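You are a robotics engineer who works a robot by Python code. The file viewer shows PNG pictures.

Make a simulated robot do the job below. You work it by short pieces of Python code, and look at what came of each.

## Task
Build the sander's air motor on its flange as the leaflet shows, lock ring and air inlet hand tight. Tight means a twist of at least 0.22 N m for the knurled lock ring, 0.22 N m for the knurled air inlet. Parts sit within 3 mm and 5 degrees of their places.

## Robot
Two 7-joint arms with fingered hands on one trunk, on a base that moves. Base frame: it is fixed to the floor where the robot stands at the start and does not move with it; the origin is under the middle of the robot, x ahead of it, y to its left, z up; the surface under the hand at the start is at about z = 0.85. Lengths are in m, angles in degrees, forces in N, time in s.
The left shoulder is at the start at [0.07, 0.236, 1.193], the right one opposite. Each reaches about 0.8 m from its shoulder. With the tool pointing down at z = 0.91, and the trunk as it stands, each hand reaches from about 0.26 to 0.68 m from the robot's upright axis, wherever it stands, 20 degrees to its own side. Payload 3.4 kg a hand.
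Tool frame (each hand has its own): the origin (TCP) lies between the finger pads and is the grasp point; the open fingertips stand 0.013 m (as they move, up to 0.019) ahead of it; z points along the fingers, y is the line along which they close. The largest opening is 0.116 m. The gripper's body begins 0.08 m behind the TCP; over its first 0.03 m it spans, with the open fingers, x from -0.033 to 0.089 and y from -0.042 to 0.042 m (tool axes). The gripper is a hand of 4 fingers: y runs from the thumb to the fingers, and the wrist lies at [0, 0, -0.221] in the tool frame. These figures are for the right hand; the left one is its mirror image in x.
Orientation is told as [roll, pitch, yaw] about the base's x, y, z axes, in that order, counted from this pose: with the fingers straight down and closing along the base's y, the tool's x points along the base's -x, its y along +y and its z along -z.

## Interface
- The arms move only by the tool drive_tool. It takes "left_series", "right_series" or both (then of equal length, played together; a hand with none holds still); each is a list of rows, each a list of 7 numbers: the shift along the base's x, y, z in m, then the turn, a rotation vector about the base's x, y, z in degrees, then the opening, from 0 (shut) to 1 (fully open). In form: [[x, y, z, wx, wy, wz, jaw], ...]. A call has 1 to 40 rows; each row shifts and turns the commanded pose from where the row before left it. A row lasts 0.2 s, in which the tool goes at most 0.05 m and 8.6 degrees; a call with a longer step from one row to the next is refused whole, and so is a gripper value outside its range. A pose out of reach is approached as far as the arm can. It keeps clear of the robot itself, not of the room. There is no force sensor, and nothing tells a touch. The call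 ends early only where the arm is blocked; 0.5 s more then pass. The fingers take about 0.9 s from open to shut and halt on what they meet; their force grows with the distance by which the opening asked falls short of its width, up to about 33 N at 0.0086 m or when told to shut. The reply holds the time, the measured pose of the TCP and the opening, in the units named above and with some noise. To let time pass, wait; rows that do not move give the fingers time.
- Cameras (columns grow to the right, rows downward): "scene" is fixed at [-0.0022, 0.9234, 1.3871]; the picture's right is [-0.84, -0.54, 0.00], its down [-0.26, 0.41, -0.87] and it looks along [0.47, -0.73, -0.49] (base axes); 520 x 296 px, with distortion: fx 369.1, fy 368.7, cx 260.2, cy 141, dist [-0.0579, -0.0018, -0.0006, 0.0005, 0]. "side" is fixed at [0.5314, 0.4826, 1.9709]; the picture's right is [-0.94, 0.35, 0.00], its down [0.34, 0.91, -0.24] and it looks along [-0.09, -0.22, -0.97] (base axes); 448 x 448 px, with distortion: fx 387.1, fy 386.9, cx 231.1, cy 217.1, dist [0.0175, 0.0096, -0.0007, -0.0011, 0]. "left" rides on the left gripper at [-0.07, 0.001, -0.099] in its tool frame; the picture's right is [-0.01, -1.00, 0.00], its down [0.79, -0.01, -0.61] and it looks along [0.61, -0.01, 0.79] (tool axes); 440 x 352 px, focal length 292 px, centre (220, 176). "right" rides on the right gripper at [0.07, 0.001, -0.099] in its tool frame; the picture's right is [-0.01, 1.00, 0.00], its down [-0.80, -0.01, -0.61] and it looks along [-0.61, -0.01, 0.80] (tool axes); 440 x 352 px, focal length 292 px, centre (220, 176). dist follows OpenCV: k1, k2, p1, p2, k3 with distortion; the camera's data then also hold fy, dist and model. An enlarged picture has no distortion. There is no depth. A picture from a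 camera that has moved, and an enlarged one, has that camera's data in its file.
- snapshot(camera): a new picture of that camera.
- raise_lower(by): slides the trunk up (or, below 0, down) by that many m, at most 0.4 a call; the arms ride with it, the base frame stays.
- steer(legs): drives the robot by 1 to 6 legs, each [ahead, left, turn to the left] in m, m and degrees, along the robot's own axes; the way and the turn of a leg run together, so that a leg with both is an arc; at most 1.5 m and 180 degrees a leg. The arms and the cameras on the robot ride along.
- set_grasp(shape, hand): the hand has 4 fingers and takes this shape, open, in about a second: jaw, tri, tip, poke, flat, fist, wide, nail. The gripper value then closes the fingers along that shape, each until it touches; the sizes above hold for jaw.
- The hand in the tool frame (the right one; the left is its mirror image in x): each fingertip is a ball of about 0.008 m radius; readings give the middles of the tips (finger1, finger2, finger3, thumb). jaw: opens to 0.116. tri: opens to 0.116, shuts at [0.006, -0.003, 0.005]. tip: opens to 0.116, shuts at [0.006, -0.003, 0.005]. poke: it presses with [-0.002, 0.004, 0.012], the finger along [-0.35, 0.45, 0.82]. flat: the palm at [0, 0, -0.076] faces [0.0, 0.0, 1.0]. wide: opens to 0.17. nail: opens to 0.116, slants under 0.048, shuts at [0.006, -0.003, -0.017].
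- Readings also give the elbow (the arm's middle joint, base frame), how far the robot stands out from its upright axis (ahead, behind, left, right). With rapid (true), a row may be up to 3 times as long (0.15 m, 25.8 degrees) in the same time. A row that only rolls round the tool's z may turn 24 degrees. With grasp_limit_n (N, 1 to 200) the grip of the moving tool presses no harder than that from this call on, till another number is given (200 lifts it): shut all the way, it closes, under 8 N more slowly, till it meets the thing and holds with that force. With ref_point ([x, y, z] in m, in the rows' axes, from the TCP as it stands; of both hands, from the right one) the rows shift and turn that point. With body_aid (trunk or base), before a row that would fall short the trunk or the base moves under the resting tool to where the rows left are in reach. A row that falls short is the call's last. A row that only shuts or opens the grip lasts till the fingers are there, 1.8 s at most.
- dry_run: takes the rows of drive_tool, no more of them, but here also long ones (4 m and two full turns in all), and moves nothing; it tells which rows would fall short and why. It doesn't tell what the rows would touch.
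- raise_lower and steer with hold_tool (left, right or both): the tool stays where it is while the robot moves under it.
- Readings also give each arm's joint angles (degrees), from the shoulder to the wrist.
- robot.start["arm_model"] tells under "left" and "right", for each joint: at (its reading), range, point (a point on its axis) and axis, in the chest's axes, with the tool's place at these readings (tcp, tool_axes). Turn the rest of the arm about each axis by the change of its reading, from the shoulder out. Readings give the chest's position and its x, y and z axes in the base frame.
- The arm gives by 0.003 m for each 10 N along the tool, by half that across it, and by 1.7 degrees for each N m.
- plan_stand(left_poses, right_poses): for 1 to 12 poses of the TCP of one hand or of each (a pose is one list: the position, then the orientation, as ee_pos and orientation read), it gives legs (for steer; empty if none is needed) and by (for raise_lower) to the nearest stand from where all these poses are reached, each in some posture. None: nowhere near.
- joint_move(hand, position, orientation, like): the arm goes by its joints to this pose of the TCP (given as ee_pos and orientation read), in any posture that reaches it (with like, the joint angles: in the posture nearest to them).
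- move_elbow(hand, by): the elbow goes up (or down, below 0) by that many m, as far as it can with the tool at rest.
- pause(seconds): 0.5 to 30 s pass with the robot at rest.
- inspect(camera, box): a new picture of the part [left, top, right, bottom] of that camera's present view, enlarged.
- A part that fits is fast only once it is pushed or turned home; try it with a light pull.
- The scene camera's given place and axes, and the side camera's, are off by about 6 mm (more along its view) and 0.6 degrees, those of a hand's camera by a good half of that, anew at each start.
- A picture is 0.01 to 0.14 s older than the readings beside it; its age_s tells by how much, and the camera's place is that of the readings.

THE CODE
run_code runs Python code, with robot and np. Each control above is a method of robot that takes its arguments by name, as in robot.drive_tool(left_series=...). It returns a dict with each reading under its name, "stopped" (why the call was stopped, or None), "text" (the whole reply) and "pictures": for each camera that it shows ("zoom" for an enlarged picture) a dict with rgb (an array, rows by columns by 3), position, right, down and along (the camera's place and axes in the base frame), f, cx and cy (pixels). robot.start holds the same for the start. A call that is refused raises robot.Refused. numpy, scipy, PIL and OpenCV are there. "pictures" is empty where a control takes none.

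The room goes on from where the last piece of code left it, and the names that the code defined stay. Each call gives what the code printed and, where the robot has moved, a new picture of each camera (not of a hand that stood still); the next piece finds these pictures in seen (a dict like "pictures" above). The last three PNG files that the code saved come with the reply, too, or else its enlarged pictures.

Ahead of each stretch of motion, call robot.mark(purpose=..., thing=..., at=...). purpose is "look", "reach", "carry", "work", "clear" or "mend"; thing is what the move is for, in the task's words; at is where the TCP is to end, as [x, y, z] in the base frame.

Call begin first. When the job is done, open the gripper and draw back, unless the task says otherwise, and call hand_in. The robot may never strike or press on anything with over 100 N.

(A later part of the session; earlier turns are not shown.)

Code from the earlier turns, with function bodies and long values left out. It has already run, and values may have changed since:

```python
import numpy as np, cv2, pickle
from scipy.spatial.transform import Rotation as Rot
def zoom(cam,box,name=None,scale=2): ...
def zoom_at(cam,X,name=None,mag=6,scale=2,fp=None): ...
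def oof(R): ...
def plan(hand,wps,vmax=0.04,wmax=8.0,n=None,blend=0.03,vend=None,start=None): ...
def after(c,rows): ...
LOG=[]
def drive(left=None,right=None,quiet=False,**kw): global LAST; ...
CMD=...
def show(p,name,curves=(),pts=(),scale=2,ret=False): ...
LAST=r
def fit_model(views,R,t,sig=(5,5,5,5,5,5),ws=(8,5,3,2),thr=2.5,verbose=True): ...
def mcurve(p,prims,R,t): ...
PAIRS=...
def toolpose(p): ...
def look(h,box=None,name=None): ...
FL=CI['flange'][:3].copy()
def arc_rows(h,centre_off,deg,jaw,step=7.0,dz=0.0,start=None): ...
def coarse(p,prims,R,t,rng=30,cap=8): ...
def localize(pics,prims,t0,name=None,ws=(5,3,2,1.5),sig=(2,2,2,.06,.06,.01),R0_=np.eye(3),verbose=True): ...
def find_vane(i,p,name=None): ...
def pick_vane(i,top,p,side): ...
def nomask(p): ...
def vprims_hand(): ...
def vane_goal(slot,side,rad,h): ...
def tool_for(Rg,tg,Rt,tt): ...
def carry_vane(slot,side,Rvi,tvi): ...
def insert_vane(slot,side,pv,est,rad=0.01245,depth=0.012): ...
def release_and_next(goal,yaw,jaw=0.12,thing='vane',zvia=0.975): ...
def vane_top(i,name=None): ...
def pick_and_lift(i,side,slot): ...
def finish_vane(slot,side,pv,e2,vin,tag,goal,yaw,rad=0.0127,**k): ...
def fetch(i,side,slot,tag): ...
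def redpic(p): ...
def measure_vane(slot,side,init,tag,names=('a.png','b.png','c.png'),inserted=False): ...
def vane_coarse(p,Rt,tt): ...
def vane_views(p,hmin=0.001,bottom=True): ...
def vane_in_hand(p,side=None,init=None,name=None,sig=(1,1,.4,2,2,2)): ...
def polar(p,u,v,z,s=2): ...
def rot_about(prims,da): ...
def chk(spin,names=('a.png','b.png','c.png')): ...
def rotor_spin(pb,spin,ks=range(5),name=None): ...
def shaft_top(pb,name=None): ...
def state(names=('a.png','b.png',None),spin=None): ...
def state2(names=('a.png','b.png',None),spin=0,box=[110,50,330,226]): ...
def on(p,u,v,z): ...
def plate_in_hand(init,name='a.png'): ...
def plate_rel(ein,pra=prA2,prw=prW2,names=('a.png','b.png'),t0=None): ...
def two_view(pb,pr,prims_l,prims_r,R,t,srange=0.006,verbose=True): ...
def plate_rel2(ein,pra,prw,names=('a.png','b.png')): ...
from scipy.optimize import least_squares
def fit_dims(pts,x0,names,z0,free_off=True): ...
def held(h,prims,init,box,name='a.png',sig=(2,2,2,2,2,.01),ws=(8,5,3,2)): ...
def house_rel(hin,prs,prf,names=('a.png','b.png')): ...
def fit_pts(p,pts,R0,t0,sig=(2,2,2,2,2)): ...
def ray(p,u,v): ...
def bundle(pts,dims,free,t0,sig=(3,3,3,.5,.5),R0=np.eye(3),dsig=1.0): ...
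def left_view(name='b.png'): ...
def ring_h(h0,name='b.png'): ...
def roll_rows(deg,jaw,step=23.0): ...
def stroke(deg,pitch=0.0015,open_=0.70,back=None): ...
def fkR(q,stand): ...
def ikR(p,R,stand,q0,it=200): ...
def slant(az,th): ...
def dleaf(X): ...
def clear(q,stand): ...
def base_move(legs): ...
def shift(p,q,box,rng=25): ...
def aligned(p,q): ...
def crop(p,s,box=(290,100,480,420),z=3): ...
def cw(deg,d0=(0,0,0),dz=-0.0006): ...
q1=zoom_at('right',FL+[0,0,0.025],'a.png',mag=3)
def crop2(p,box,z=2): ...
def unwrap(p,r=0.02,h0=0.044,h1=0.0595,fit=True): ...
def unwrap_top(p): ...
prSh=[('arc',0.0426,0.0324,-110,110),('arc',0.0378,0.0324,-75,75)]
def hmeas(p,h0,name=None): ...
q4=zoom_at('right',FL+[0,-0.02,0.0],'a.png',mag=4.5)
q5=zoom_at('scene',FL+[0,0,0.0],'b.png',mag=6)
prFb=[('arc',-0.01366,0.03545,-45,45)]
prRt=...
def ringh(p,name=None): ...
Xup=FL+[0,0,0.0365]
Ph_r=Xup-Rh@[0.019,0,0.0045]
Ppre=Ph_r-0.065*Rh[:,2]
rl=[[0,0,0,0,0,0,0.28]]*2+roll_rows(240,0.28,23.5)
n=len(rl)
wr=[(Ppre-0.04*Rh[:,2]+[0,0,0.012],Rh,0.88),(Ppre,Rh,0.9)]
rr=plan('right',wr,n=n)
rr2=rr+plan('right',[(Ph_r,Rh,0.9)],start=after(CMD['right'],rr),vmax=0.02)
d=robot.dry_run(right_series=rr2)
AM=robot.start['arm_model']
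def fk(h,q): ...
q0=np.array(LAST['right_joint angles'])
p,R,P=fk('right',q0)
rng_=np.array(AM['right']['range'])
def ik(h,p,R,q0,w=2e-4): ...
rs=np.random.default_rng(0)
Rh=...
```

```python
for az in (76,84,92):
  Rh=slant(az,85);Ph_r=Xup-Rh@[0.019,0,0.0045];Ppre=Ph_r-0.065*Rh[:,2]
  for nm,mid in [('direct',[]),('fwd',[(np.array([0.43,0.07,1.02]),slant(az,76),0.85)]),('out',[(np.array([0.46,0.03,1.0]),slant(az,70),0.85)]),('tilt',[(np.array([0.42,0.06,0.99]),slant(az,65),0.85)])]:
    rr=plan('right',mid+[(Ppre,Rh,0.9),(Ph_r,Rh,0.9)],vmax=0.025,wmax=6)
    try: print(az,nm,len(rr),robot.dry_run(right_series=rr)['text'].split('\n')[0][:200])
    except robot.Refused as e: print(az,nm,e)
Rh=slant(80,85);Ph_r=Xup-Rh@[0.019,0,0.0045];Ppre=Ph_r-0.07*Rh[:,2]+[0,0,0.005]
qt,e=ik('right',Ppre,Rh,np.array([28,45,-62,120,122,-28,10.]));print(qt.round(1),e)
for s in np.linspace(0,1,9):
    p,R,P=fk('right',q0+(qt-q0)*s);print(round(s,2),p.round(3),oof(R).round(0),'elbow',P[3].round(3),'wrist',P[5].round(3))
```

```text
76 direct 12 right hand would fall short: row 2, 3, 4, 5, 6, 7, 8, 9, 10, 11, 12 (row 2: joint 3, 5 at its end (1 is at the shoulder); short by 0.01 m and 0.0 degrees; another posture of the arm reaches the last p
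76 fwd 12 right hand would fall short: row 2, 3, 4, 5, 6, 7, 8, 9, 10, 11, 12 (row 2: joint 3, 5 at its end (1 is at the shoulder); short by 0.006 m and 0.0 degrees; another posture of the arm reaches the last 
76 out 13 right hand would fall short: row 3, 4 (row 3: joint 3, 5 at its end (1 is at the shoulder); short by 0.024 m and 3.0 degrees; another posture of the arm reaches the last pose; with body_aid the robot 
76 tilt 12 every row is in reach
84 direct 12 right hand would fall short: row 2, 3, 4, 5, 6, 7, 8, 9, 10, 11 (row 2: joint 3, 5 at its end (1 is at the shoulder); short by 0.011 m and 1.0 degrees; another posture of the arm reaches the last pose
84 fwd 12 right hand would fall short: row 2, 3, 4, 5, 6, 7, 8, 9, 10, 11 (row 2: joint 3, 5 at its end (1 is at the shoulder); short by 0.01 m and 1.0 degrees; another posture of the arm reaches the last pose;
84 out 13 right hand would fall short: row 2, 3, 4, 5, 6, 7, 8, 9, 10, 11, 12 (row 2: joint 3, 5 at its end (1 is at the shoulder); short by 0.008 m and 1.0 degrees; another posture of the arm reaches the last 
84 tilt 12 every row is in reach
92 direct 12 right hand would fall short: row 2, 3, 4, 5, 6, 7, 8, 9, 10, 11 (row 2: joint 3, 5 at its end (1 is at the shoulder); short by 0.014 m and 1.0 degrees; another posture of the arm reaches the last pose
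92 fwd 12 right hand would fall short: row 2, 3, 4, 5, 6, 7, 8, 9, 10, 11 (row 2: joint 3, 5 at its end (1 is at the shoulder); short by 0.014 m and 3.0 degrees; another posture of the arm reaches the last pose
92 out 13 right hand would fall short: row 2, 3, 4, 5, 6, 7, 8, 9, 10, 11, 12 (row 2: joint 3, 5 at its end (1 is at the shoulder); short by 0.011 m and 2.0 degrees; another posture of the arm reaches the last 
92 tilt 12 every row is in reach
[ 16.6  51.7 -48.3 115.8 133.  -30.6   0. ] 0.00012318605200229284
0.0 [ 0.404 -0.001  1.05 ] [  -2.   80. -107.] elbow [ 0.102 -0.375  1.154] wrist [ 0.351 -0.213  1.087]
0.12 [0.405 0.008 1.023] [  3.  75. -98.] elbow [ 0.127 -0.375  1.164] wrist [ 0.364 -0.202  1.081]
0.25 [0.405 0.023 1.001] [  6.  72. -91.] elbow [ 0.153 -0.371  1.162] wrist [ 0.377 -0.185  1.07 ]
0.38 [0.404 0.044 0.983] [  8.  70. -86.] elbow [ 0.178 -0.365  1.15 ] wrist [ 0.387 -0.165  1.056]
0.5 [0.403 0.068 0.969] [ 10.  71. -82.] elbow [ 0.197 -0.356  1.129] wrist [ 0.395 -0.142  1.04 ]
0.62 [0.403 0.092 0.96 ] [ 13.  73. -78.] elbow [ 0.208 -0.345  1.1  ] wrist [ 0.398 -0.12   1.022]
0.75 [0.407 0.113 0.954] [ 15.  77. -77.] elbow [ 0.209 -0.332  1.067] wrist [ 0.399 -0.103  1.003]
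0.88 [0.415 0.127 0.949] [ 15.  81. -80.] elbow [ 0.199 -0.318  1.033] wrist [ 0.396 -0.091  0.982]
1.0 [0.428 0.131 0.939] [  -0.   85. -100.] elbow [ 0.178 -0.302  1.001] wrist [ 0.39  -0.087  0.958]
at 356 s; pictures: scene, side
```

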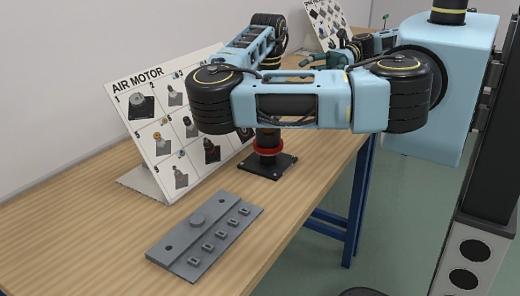

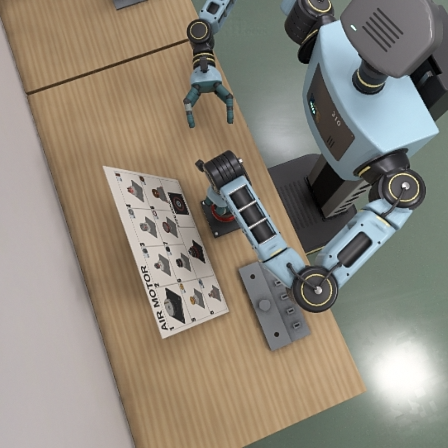

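```python
az=84;Rh=slant(az,85);Ph_r=Xup-Rh@[0.019,0,0.0045];Ppre=Ph_r-0.055*Rh[:,2]
rl=[[0,0,0,0,0,0,0.28]]*2+roll_rows(240,0.28,23.5);n=len(rl)
rr=plan('right',[(np.array([0.42,0.06,0.99]),slant(az,65),0.85),(Ppre,Rh,0.9)],n=n)
print(np.array(rr).round(4))
d=robot.dry_run(left_series=rl,right_series=rr);print(d['text'])
if d['text'].startswith('every'):
    robot.mark(purpose='reach',thing='housing',at=[float(x) for x in Ph_r])
    r=drive(left=rl,right=rr)
    print(LAST['right_elbow'])
    pk=look('right',[60,0,380,256],'a.png')
    zoom_at('scene',FL+[0,-0.05,0.03],'b.png',mag=3.5)
```

```text
[[ 0.0007  0.0027 -0.0027 -0.677   0.118   0.3642  0.7546]
 [ 0.0021  0.0082 -0.0082 -2.031   0.3541  1.0925  0.7683]
 [ 0.0027  0.011  -0.011  -2.708   0.4721  1.4566  0.7866]
 [ 0.0027  0.011  -0.011  -2.708   0.4721  1.4566  0.8049]
 [ 0.0027  0.011  -0.0109 -2.5494  0.4504  1.4167  0.823 ]
 [ 0.0026  0.0115 -0.0105 -1.2892  0.2781  1.0994  0.8387]
 [ 0.0025  0.012  -0.0099  0.2225  0.0702  0.717   0.8516]
 [ 0.0024  0.0125 -0.0093  1.7646 -0.1456  0.3248  0.8616]
 [ 0.0023  0.0129 -0.0088  2.9322 -0.3098  0.0265  0.8695]
 [ 0.0023  0.0129 -0.0087  3.0356 -0.3243  0.      0.8771]
 [ 0.0023  0.0129 -0.0087  3.0356 -0.3243  0.      0.8847]
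 [ 0.0023  0.0129 -0.0087  3.0356 -0.3243  0.      0.8924]
 [ 0.0017  0.0097 -0.0066  2.2767 -0.2432  0.      0.8981]
 [ 0.0006  0.0032 -0.0022  0.7589 -0.0811  0.      0.9   ]]
every row is in reach
left fingertips at the last pose, as now bent (base frame): [[0.421, 0.192, 0.98], [0.459, 0.191, 0.98], [0.462, 0.215, 0.98], [0.424, 0.219, 0.98]]
right fingertips at the last pose, as now bent (base frame): [[0.486, 0.147, 0.951], [0.486, 0.144, 0.913], [0.384, 0.154, 0.913], [0.384, 0.158, 0.951]]
left t 359.7 cmd [0.4429 0.2052 0.9841] [  0.   0. 175.] 0.28 | read [0.4412, 0.2037, 0.9858] [-0.1, 0.1, 175.0] gap 0.0341 q [85.4, 31.6, -79.2, 111.4, -90.8, 99.3, 164.5]
right t 359.7 cmd [0.4349 0.1448 0.9327] [  0.  85. -96.] 0.9 | read [0.4352, 0.146, 0.932] [-2.4, 85.3, -98.3] gap 0.1047 q [40.3, 54.1, -74.3, 110.5, 159.8, -28.5, -19.8]
[0.2281, -0.3021, 1.0397]
at 360 s; pictures: scene, right, left, side, a.png, b.png
```

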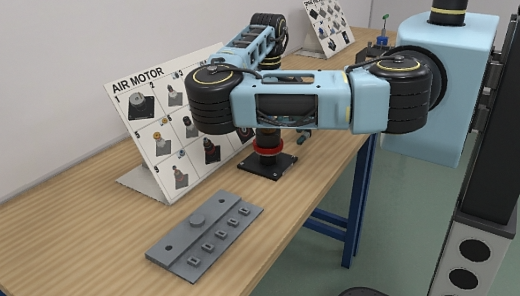

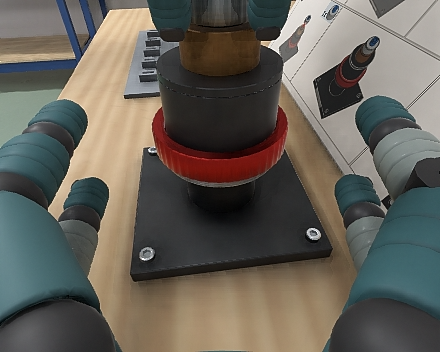

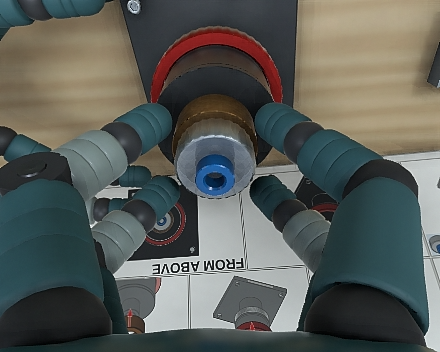

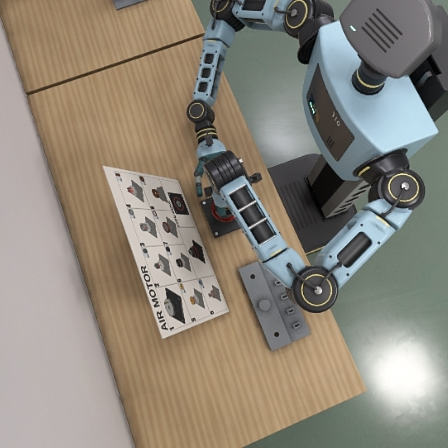

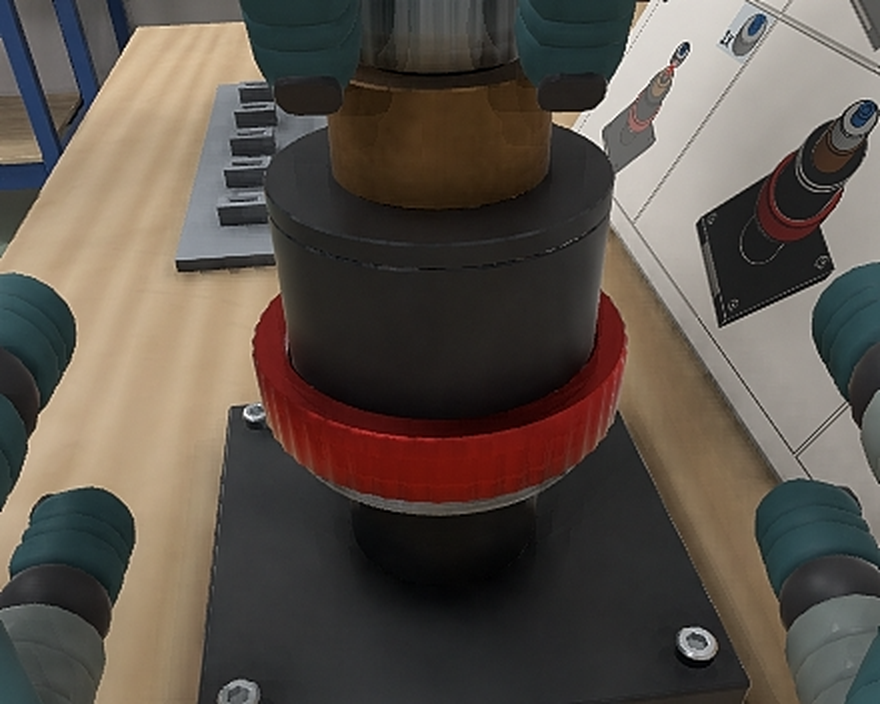

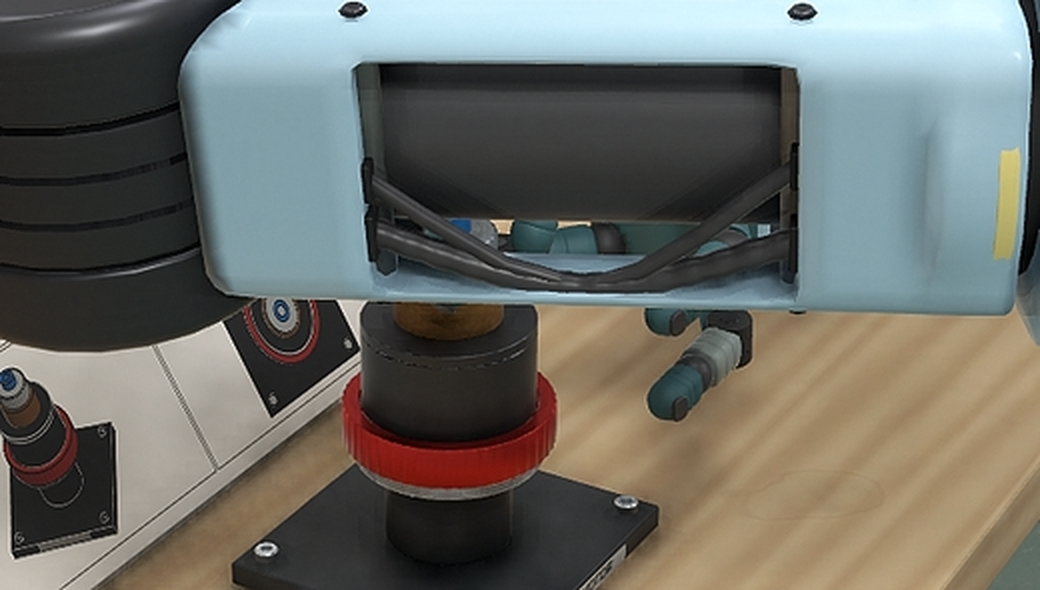

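```python
ringh(pk)
prRF=[('arc',0.0096,0.0339,-50,50),('arc',0.0096,0.0392,-40,40),('arc',-0.006,0.0398,-55,55),('sil',0.0402,-0.003,0.007,1),('sil',0.0402,-0.003,0.007,-1),('arc',-0.01366,0.03545,-35,35),('arc',0.0426,0.0324,-110,110)]
localize([pk],prRF,FL,'a.png')
R_,t_=toolpose(pk);offR=CMD['right']['p']-t_;print('cmd-act',offR*1000,oof(R_),np.degrees(Rot.from_matrix(R_@Rh.T).as_rotvec()))
Pt=Ph_r+offR
rr=plan('right',[(Pt,Rh,0.80)],vmax=0.015)
print(np.array(rr).round(4));print(robot.dry_run(right_series=rr)['text'])
```

```text
ring bottom -5.8 housing [-0.08  0.    0.82]
t [442.67 204.43 910.89] axis tilt(x,y) [ 0. -0.] spin 0.0 n 248 / 270 rms 0.28 sd [0.06 0.13 0.11] [0.05 0.06 0.01]
  dpose [-1.37  0.94 -0.89] [-0. -0.  0.]
cmd-act [-0.4401 -1.4897  0.0443] [ -2.2923  85.1635 -98.2099] [0.1865 0.1748 0.074 ]
[[ 0.0003  0.0033 -0.0003  0.      0.     -0.      0.8938]
 [ 0.001   0.0099 -0.0009  0.      0.     -0.      0.875 ]
 [ 0.0013  0.0133 -0.0012  0.      0.     -0.0001  0.85  ]
 [ 0.0013  0.0133 -0.0012  0.      0.     -0.0001  0.825 ]
 [ 0.001   0.0099 -0.0009  0.      0.     -0.      0.8062]
 [ 0.0003  0.0033 -0.0003  0.      0.     -0.      0.8   ]]
every row is in reach
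right fingertips at the last pose, as now bent (base frame): [[0.501, 0.199, 0.946], [0.501, 0.196, 0.908], [0.381, 0.208, 0.909], [0.381, 0.212, 0.946]]
at 360 s; pictures: scene, side, a.png
```

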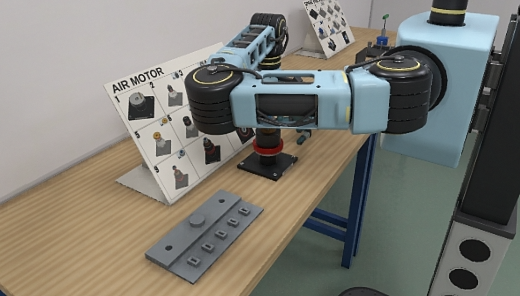

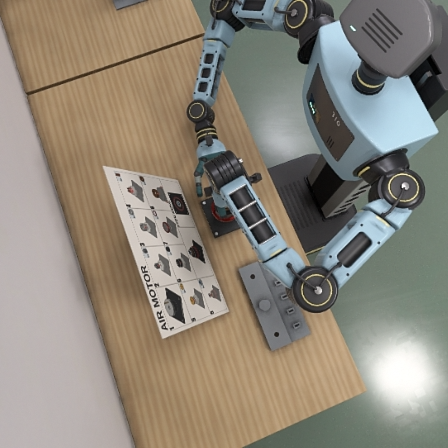

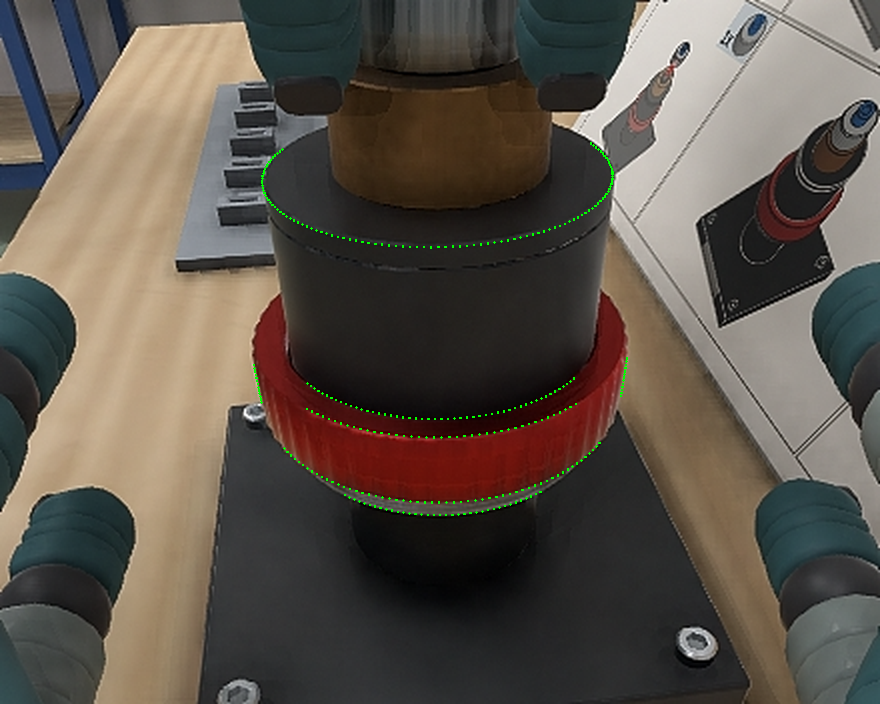

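```python
r=drive(right=rr+[[0,0,0,0,0,0,0]],grasp_limit_n=28)
print((np.array(LAST['right_fingertips'])*1000).round(1))
BOXG=[150,0,290,112]
g0=zoom('right',BOXG,'a.png')
l0=look('left',[110,60,330,236],'b.png')
```

```text
right t 363.2 cmd [0.4402 0.1978 0.928 ] [  0.  85. -96.] 0 | read [0.4392, 0.1993, 0.9287] [-2.0, 85.0, -97.9] gap 0.0617 q [36.1, 43.2, -69.5, 106.9, 142.7, -24.9, -6.6]
[[ 18.6  38.5   5.4]
 [-19.1  44.7   5.2]
 [-18.7 -43.3   5.3]
 [ 19.4 -35.7   3.5]]
at 363 s; pictures: scene, right, side, a.png, b.png
```

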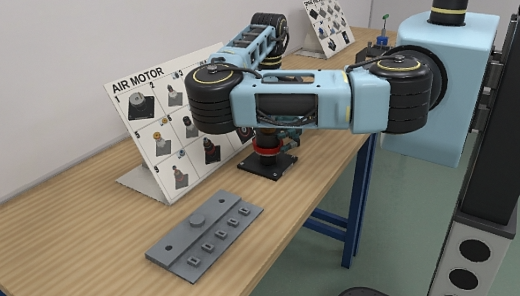

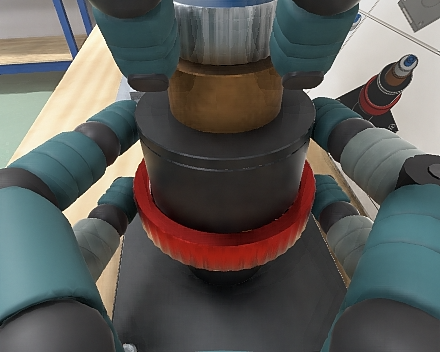

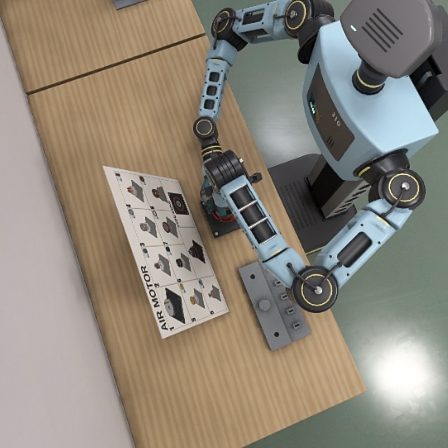

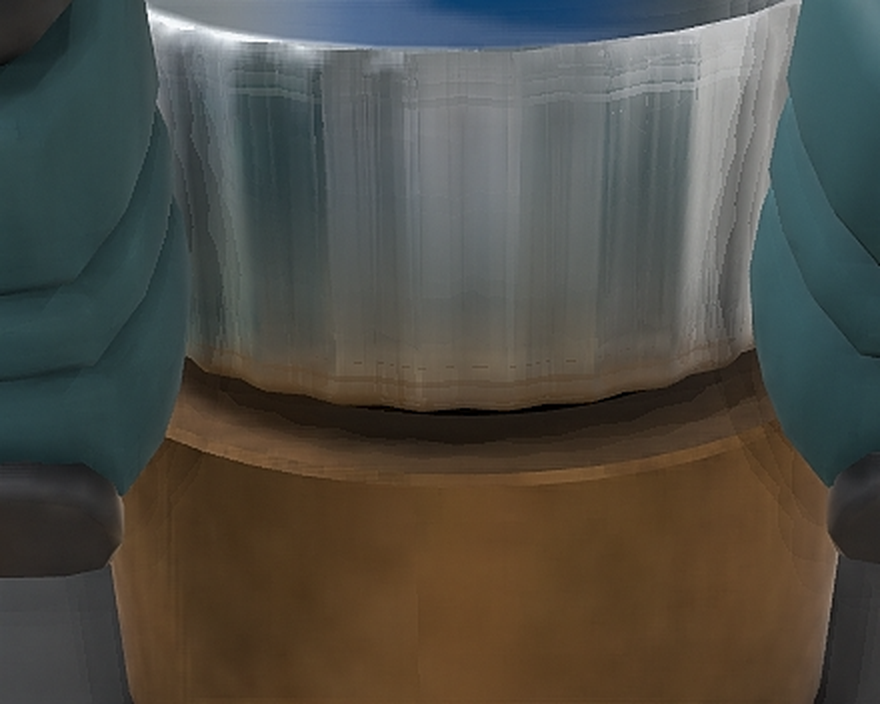

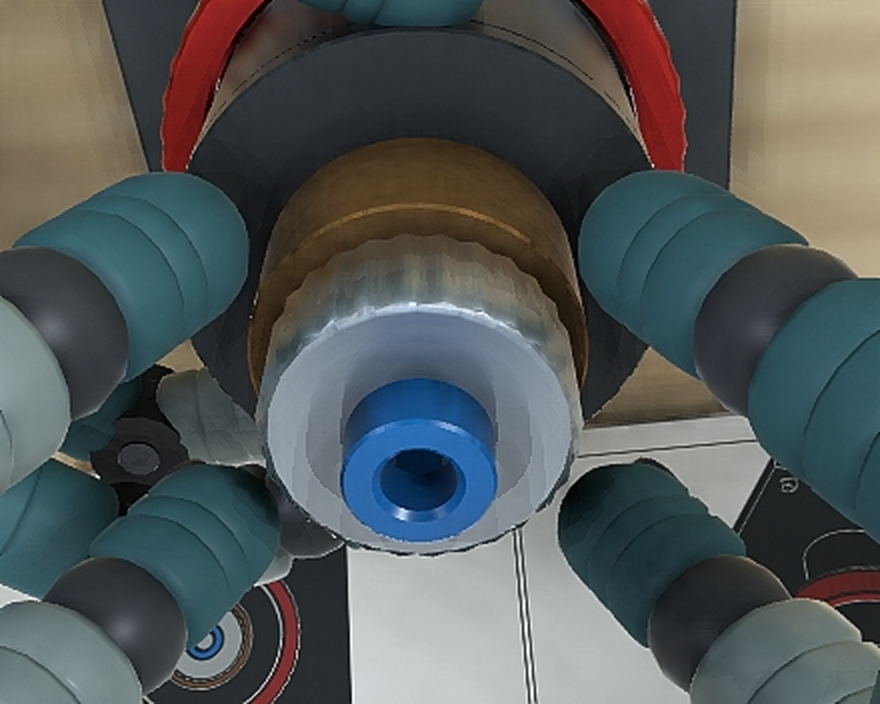

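```python
rows=[[0,0.0004,0.002,0,0,0,0.25],[0,0,0,0,0,0,0]]+cw(320,(0,0,-0.0005),dz=-0.0006)
d=robot.dry_run(left_series=rows);print(d['text'].split('\n')[0])
if d['text'].startswith('every'):
    robot.mark(purpose='work',thing='air inlet',at=[float(x) for x in after(CMD['left'],rows)['p']])
    r=drive(left=rows,grasp_limit_n=9)
    print((np.array(LAST['left_fingertips'])*1000).round(1),(np.array(LAST['right_fingertips'])*1000).round(1),LAST['right_orientation'])
    g1=zoom('right',BOXG,'a.png')
    l1=look('left',[110,60,330,236],'b.png')
```

```text
every row is in reach
left t 367.8 cmd [0.4429 0.2056 0.985 ] [   0.    0. -145.] 0 | read [0.4409, 0.204, 0.9857] [0.2, 0.1, -145.2] gap 0.0125 q [85.5, 31.8, -79.4, 111.6, -90.8, 99.0, -155.6]
[[-18.8  11.9   4. ]
 [ 18.6  12.4   4.7]
 [ 18.2 -13.5   4. ]
 [-19.6 -10.8   2.8]] [[ 19.8  37.7   5. ]
 [-19.1  44.7   5.2]
 [-18.7 -43.3   5.3]
 [ 19.4 -35.7   3.5]] [-1.7, 85.1, -97.8]
at 368 s; pictures: scene, left, side, a.png, b.png
```

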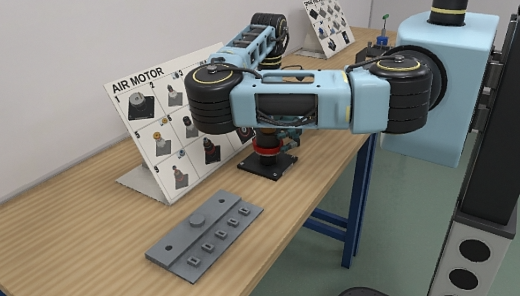

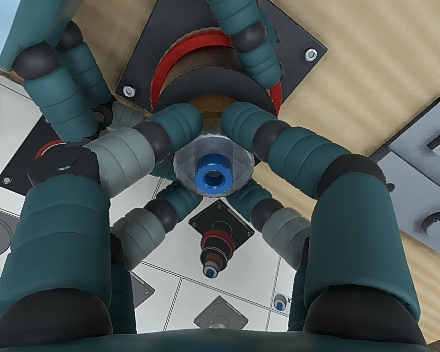

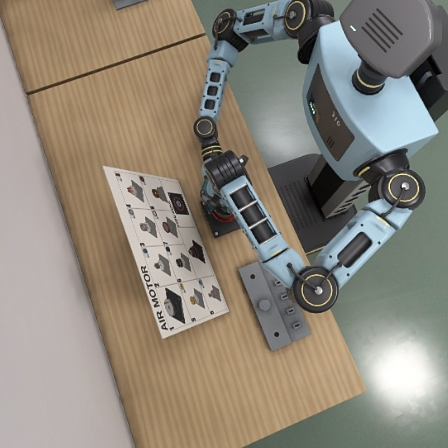

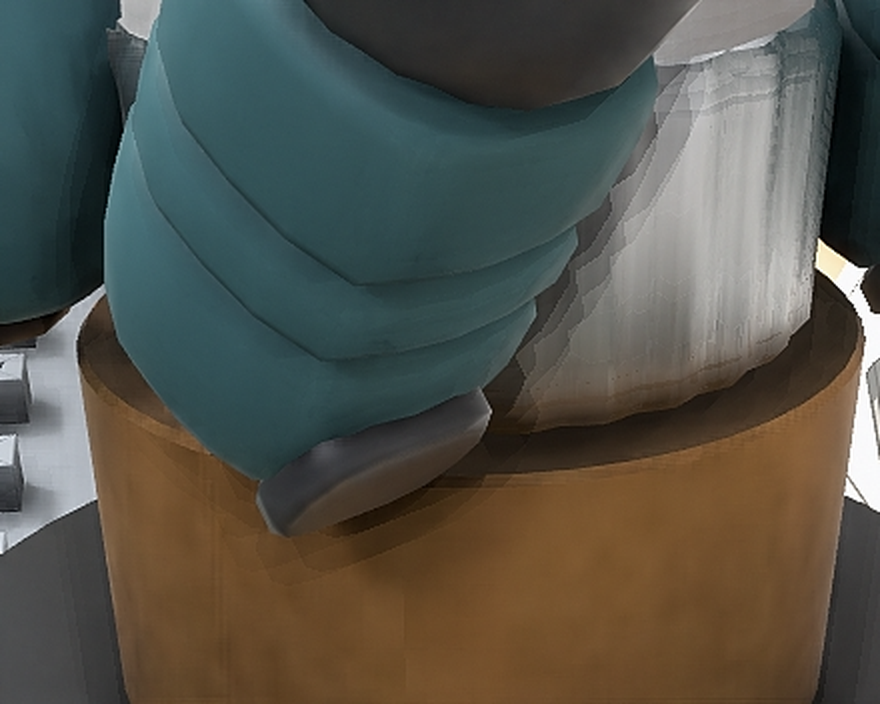

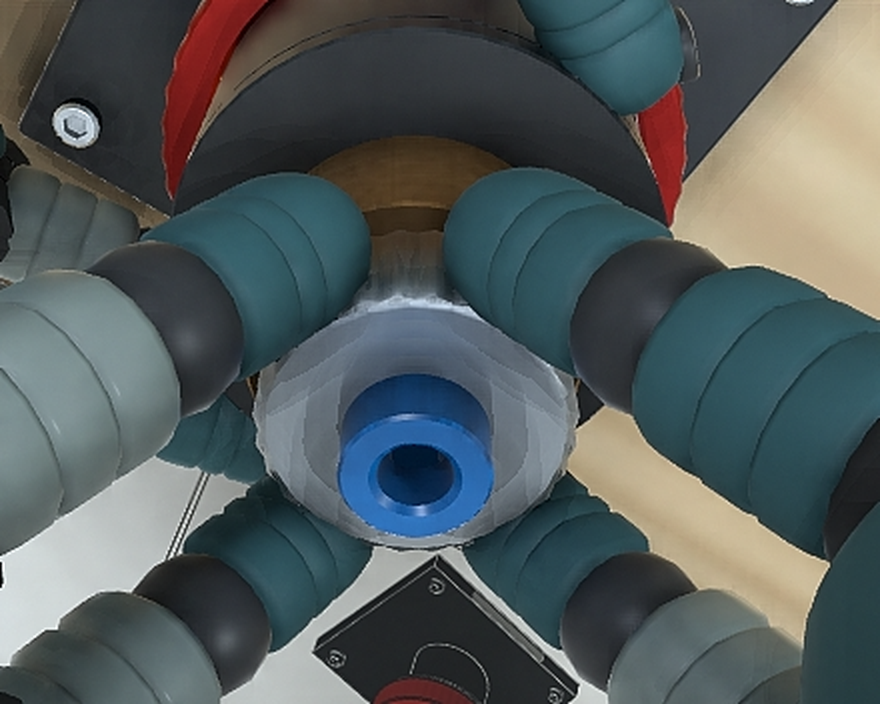

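```python
rows=[[0,0,0,0,0,0,0.27]]+roll_rows(320,0.27,23.5)+[[0,0,0,0,0,0,0]]+cw(200,(0,0,-0.0003),dz=-0.0004)
robot.mark(purpose='work',thing='air inlet',at=[float(x) for x in after(CMD['left'],rows)['p']])
r=drive(left=rows,grasp_limit_n=9)
print((np.array(LAST['left_fingertips'])*1000).round(1),(np.array(LAST['right_fingertips'])*1000).round(1),LAST['right_orientation'])
g2=zoom('right',BOXG,'a.png')
l2=look('left',[110,60,330,236],'b.png')
def yawlag(h='left',n=12):
    v=[];j=[]
    for i in range(n):
        s=robot.snapshot(camera=h);p=s['pictures'][h]
        Rm=np.c_[p['right'],p['down'],p['along']]
        v.append(Rm)
        if h+'_orientation' in s: j.append(s[h+'_orientation']+[s[h+'_joint angles'][6]])
    return v,j
v,j=yawlag(n=4);print(j)
```

```text
left t 375.4 cmd [0.4429 0.2056 0.9843] [  0.   0. -25.] 0 | read [0.4404, 0.2057, 0.9854] [0.2, 0.3, -24.8] gap 0.009 q [84.3, 31.7, -79.2, 111.4, -91.7, 99.2, -35.5]
[[-18.6  10.1   2.3]
 [ 18.3   6.6   1.7]
 [ 18.8  -8.5   3. ]
 [-20.7  -7.5   2.1]] [[ 19.8  37.7   5. ]
 [-18.7  43.1   4.9]
 [-19.4 -41.    5.2]
 [ 18.5 -36.2   4.1]] [-3.1, 85.1, -99.4]
[]
at 375 s; pictures: scene, left, side, a.png, b.png
```

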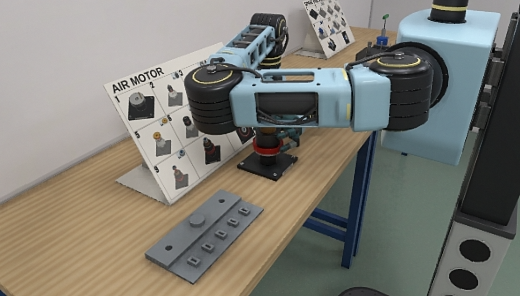

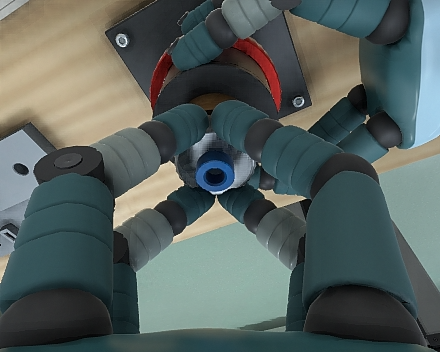

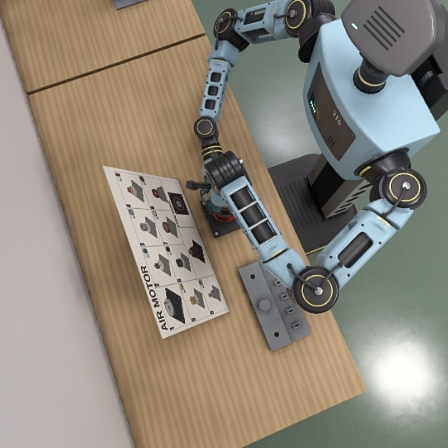

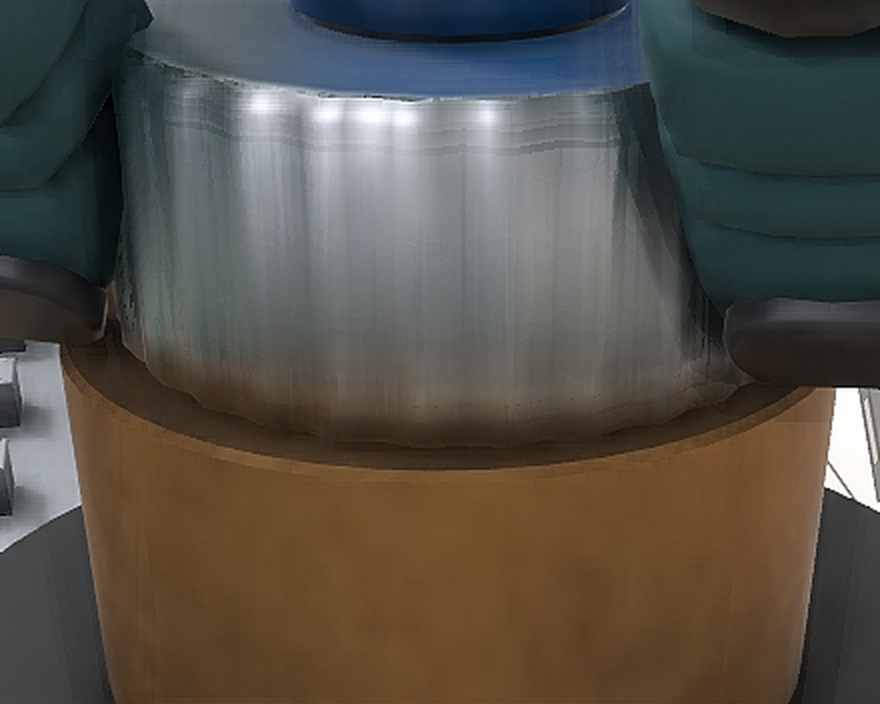

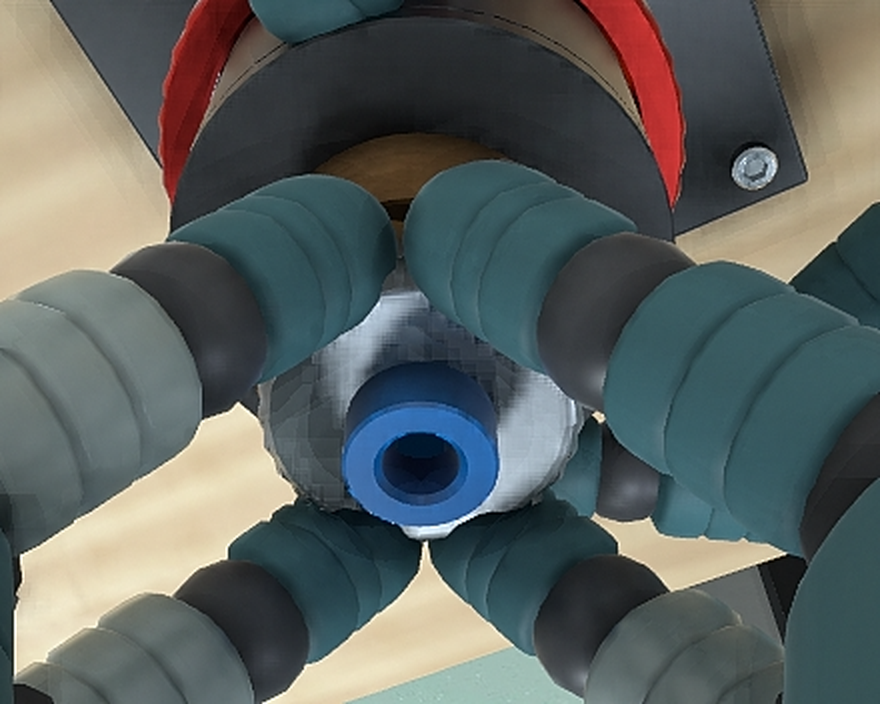

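```python
Rl=CMD['left']['R'];sh=Rl@np.array([0.0187,0,0]);print(sh)
rows=[[0,0,0,0,0,0,0.40],[float(sh[0]*.25),float(sh[1]*.25),-0.0002,0,0,0,0.40],[float(sh[0]*.5),float(sh[1]*.5),-0.0003,0,0,0,0.40],[float(sh[0]*.25),float(sh[1]*.25),0,0,0,0,0.38],[0,0,0,0,0,0,0]]
d=robot.dry_run(left_series=rows);print(d['text'])
if d['text'].startswith('every'):
    robot.mark(purpose='work',thing='air inlet',at=[float(x) for x in after(CMD['left'],rows)['p']])
    r=drive(left=rows,grasp_limit_n=28)
    print((np.array(LAST['left_fingertips'])*1000).round(1),(np.array(LAST['right_fingertips'])*1000).round(1),LAST['right_orientation'])
    g3=zoom('right',BOXG,'a.png')
    l3=look('left',[110,40,330,216],'b.png')
def yawavg(h='left',n=10):
    o=[]
    for i in range(n):
        p=look(h,[0,0,440,352]);p.pop('dpose',None);R_,t_=toolpose(p);o.append(np.degrees(Rot.from_matrix(R_@CMD[h]['R'].T).as_rotvec()))
    o=np.array(o);return o.mean(0).round(2),o.std(0).round(2)
print(yawavg('left'),yawavg('right'))
```

```text
[-0.0169  0.0079 -0.    ]
every row is in reach
left fingertips at the last pose, as now bent (base frame): [[0.446, 0.214, 0.981], [0.41, 0.227, 0.982], [0.404, 0.213, 0.981], [0.441, 0.198, 0.982]]
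left t 379.4 cmd [0.4259 0.2135 0.9838] [  0.   0. -25.] 0 | read [0.4239, 0.2137, 0.9838] [0.1, 0.3, -25.0] gap 0.0194 q [83.7, 34.2, -78.9, 116.0, -91.3, 99.3, -33.7]
[[-19.   21.    4.2]
 [ 18.8   4.    4.5]
 [ 19.5  -4.8   3.8]
 [-19.  -22.1   3.3]] [[ 19.8  37.7   5. ]
 [-18.7  43.1   4.9]
 [-19.4 -41.    5.2]
 [ 18.5 -36.2   4.1]] [-2.8, 85.2, -98.9]
(array([ 0.17,  0.3 , -0.18]), array([0., 0., 0.])) (array([0.24, 0.18, 0.02]), array([0., 0., 0.]))
at 379 s; pictures: scene, left, side, a.png, b.png
```

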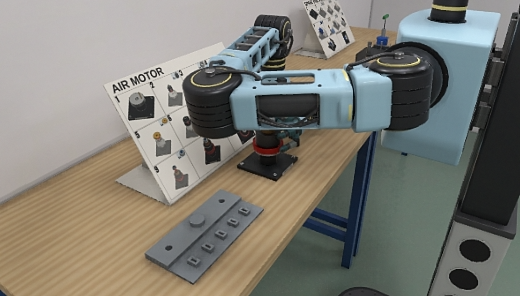

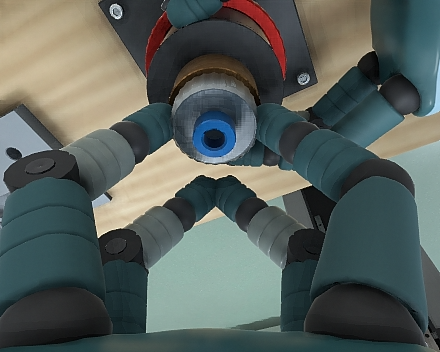

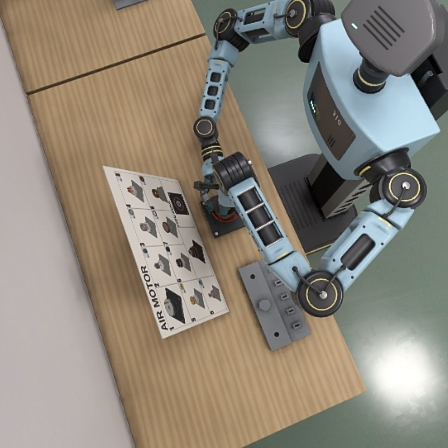

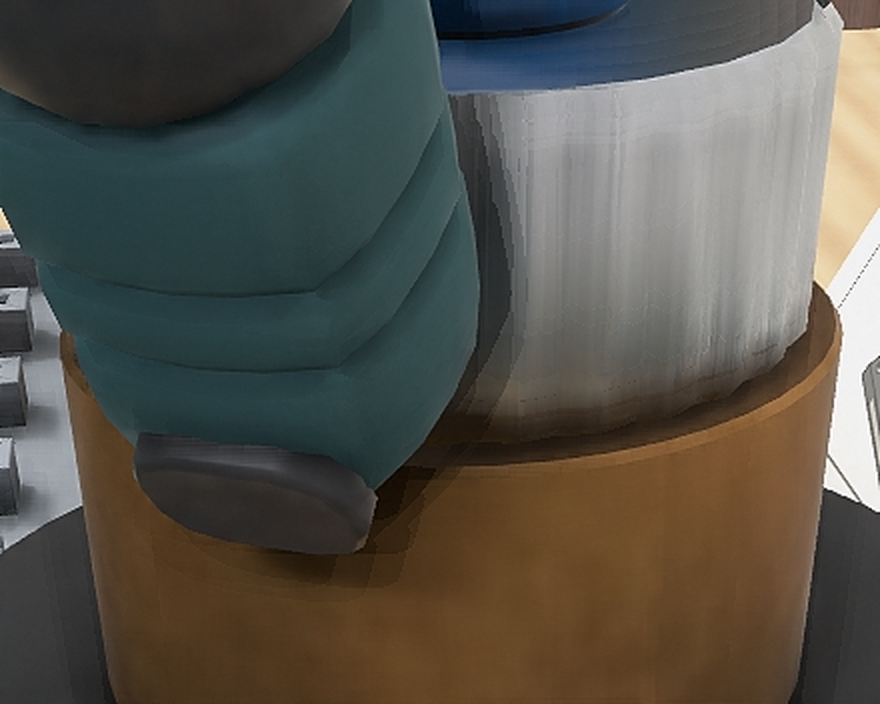

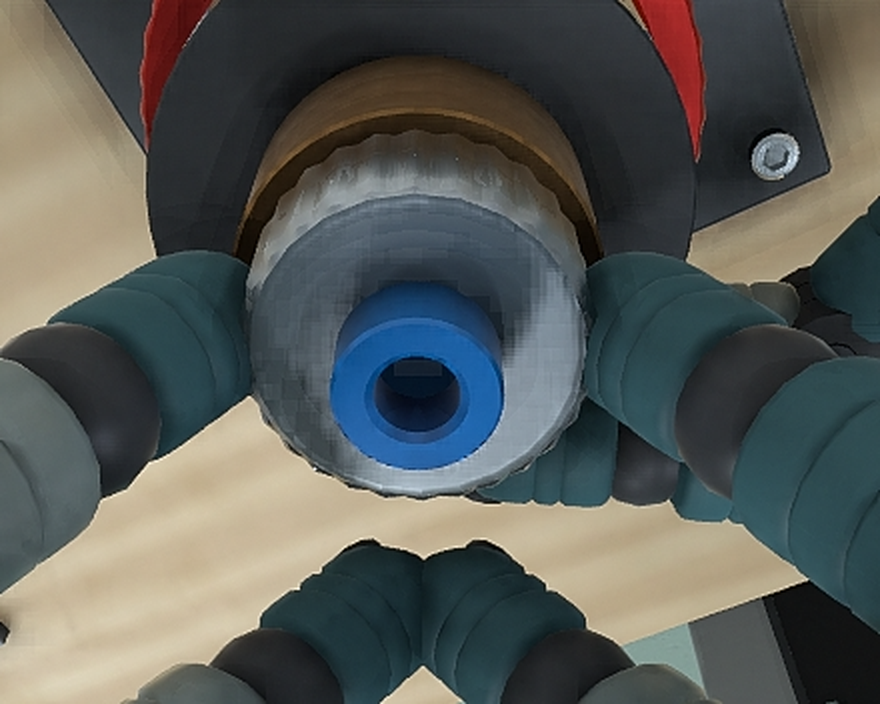

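```python
cin2=np.array([-0.0186,-0.0003,0])
rows=arc_rows('left',CMD['left']['R']@cin2,-30,0,step=5.0,dz=-0.0001)
r=drive(left=rows,grasp_limit_n=28)
print((np.array(LAST['left_fingertips'])*1000).round(1),(np.array(LAST['right_fingertips'])*1000).round(1),LAST['right_orientation'])
g4=zoom('right',BOXG,'a.png')
l4=look('left',[110,40,330,216],'b.png')
print(yawavg('left',2),yawavg('right',2))
```

```text
left t 381.4 cmd [0.4322 0.2208 0.9837] [  0.   0. -55.] 0 | read [0.4309, 0.2207, 0.9853] [0.2, 0.0, -54.7] gap 0.0179 q [83.8, 35.4, -78.7, 115.9, -91.6, 99.2, -64.8]
[[-19.6  17.9   4.2]
 [ 19.1   5.6   4.7]
 [ 19.4   1.9  -2.2]
 [-20.1 -18.5   1.8]] [[ 18.7  36.    4.4]
 [-19.2  40.3   5.2]
 [-18.8 -38.6   3.8]
 [ 18.4 -31.8   4.1]] [-1.6, 85.2, -97.9]
(array([ 0.22, -0.14,  0.24]), array([0., 0., 0.])) (array([ 0.13,  0.07, -0.12]), array([0., 0., 0.]))
at 381 s; pictures: scene, right, left, side, a.png, b.png
```

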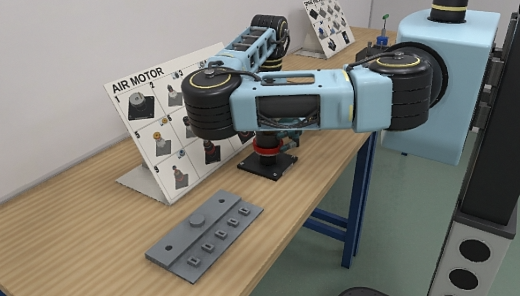

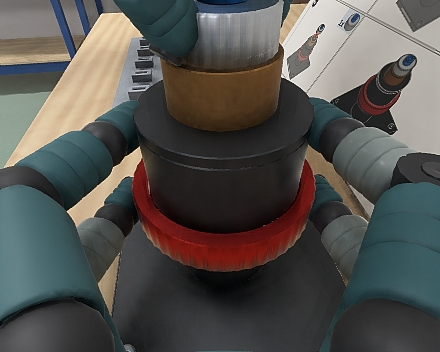

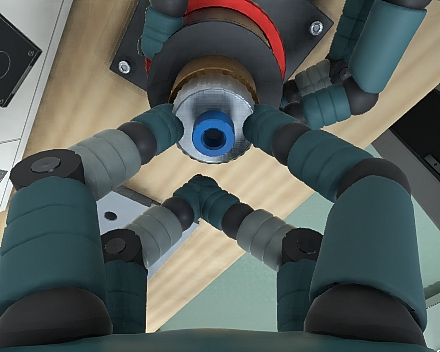

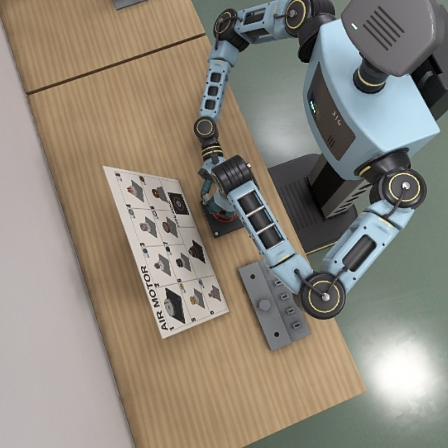

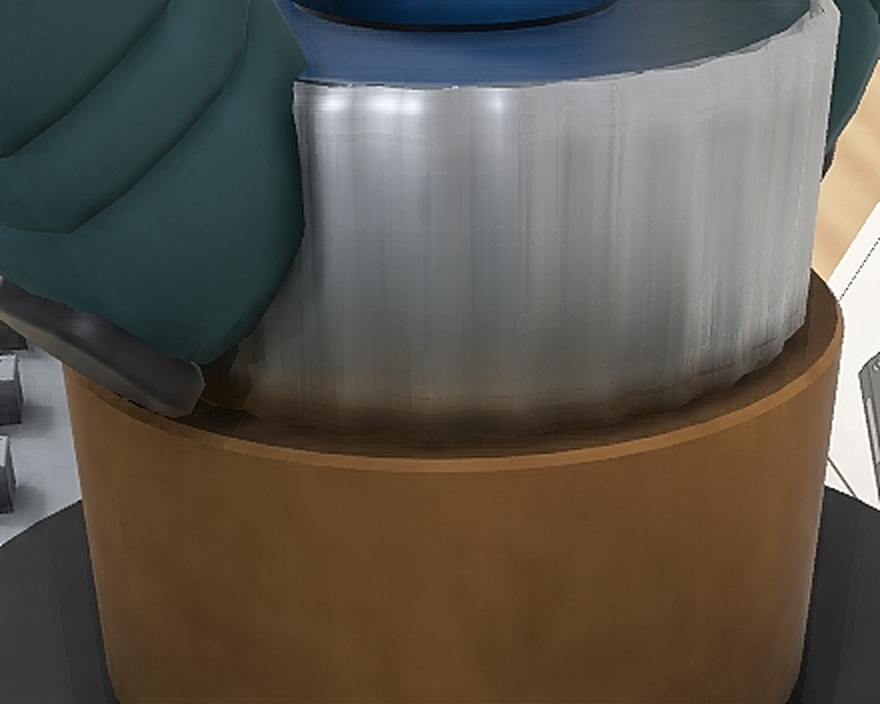

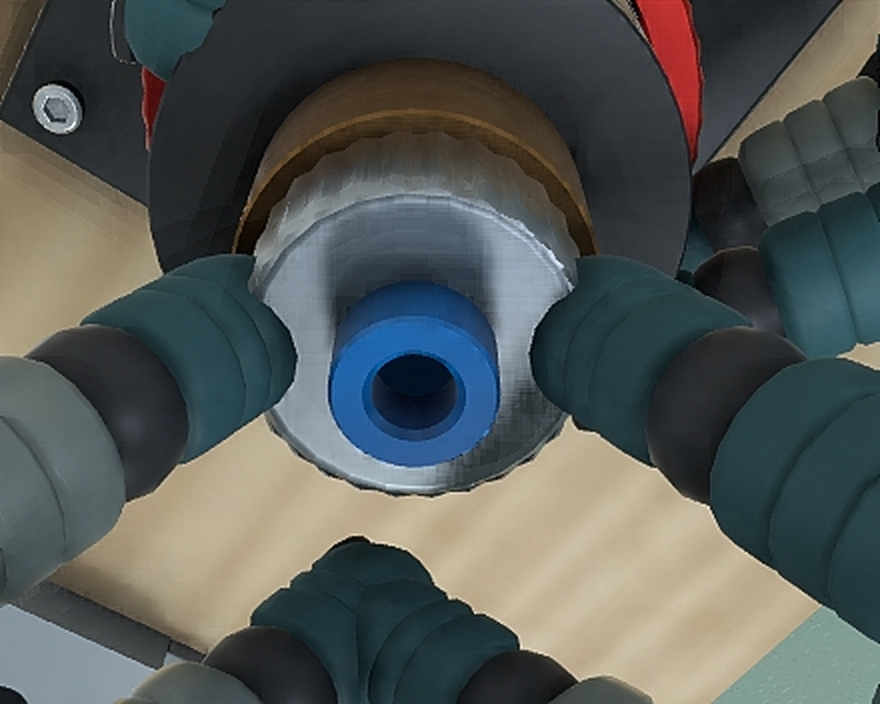

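```python
for e in LOG[-7:]:
    d=e[2];print(e[0],d['time'],d['robot x, y, heading'],d['chest position'],d['left_ee_pos'],d['right_ee_pos'],d['left_finger_gap'],d['right_finger_gap'],d['stopped'])
print(LOG[-1][2]['text'][-900:])
for nm,a,b in [('g2-g3',g2,g3),('g3-g4',g3,g4)]:
    print(nm,'knurl top',shift(a,b,[480,10,620,110],12),'sleeve',shift(a,b,[480,450,760,690],12),'housing L',shift(a,b,[0,490,70,600],12),'housing R',shift(a,b,[830,470,879,600],12))
zoom('right',[60,60,380,316],'a.png')
zoom_at('scene',FL+[0,0,0.02],'b.png',mag=6)
zoom('left',[80,0,380,240],'c.png')
```

```text
left 359.7 [0.0387, 0.1379, -0.2] [0.0411, 0.139, 1.174] [0.4412, 0.2037, 0.9858] [0.4352, 0.146, 0.932] 0.0341 0.1047 None
right 359.7 [0.0387, 0.1379, -0.2] [0.0411, 0.139, 1.174] [0.4412, 0.2037, 0.9858] [0.4352, 0.146, 0.932] 0.0341 0.1047 None
right 363.2 [0.0387, 0.1379, -0.2] [0.0398, 0.1385, 1.175] [0.4409, 0.2039, 0.986] [0.4392, 0.1993, 0.9287] 0.0341 0.0617 None
left 367.8 [0.0387, 0.1379, -0.2] [0.0402, 0.1384, 1.1749] [0.4409, 0.204, 0.9857] [0.4392, 0.1992, 0.9287] 0.0125 0.0617 None
left 375.4 [0.0387, 0.1379, -0.2] [0.041, 0.1387, 1.1796] [0.4404, 0.2057, 0.9854] [0.4395, 0.1993, 0.9286] 0.009 0.0604 None
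left 379.4 [0.0387, 0.1379, -0.2] [0.0409, 0.1383, 1.1795] [0.4239, 0.2137, 0.9838] [0.4395, 0.1993, 0.9287] 0.0194 0.0604 None
left 381.4 [0.0388, 0.1379, -0.2] [0.0413, 0.1386, 1.1795] [0.4309, 0.2207, 0.9853] [0.4395, 0.1997, 0.9282] 0.0179 0.055 None
left_fingertips: [[-0.0196, 0.0179, 0.0042], [0.0191, 0.0056, 0.0047], [0.0194, 0.0019, -0.0022], [-0.0201, -0.0185, 0.0018]]
left_joint angles: [83.8, 35.4, -78.7, 115.9, -91.6, 99.2, -64.8]
left_elbow: [0.3499, 0.5077, 1.1598]
right_ee_pos: [0.4395, 0.1997, 0.9282]
right_orientation: [-1.6, 85.2, -97.9]
right_finger_gap: 0.055
right_shape: jaw
right_fingertips: [[0.0187, 0.036, 0.0044], [-0.0192, 0.0403, 0.0052], [-0.0188, -0.0386, 0.0038], [0.0184, -0.0318, 0.0041]]
right_joint angles: [33.7, 42.3, -67.5, 106.2, 140.5, -25.7, -6.0]
right_elbow: [0.2381, -0.2644, 1.0032]
left joints allow a turn about the tool's z of: [100.0, -240.0]
trunk travel left (down, up): [-0.687, 0.253]
robot x, y, heading: [0.0388, 0.1379, -0.2]
stands out: [0.465, 0.263, 0.436, 0.472]
chest position: [0.0413, 0.1386, 1.1795]
chest axes: [[1.0, -0.0029, -0.0024], [0.0029, 1.0, -0.0002], [0.0024, 0.0002, 1.0]]
g2-g3 knurl top (array([17. , -2.5]), 0.752) sleeve (array([ 7. , -4.5]), 0.837) housing L (array([ 4. , -1.5]), 0.979) housing R (array([2. , 1.5]), 0.927)
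g3-g4 knurl top (array([ 24., -10.]), 0.939) sleeve (array([ 2. , -8.5]), 0.729) housing L (array([ 0. , -6.5]), 0.934) housing R (array([-5., -5.]), 0.989)
at 381 s; pictures: a.png, b.png, c.png
```

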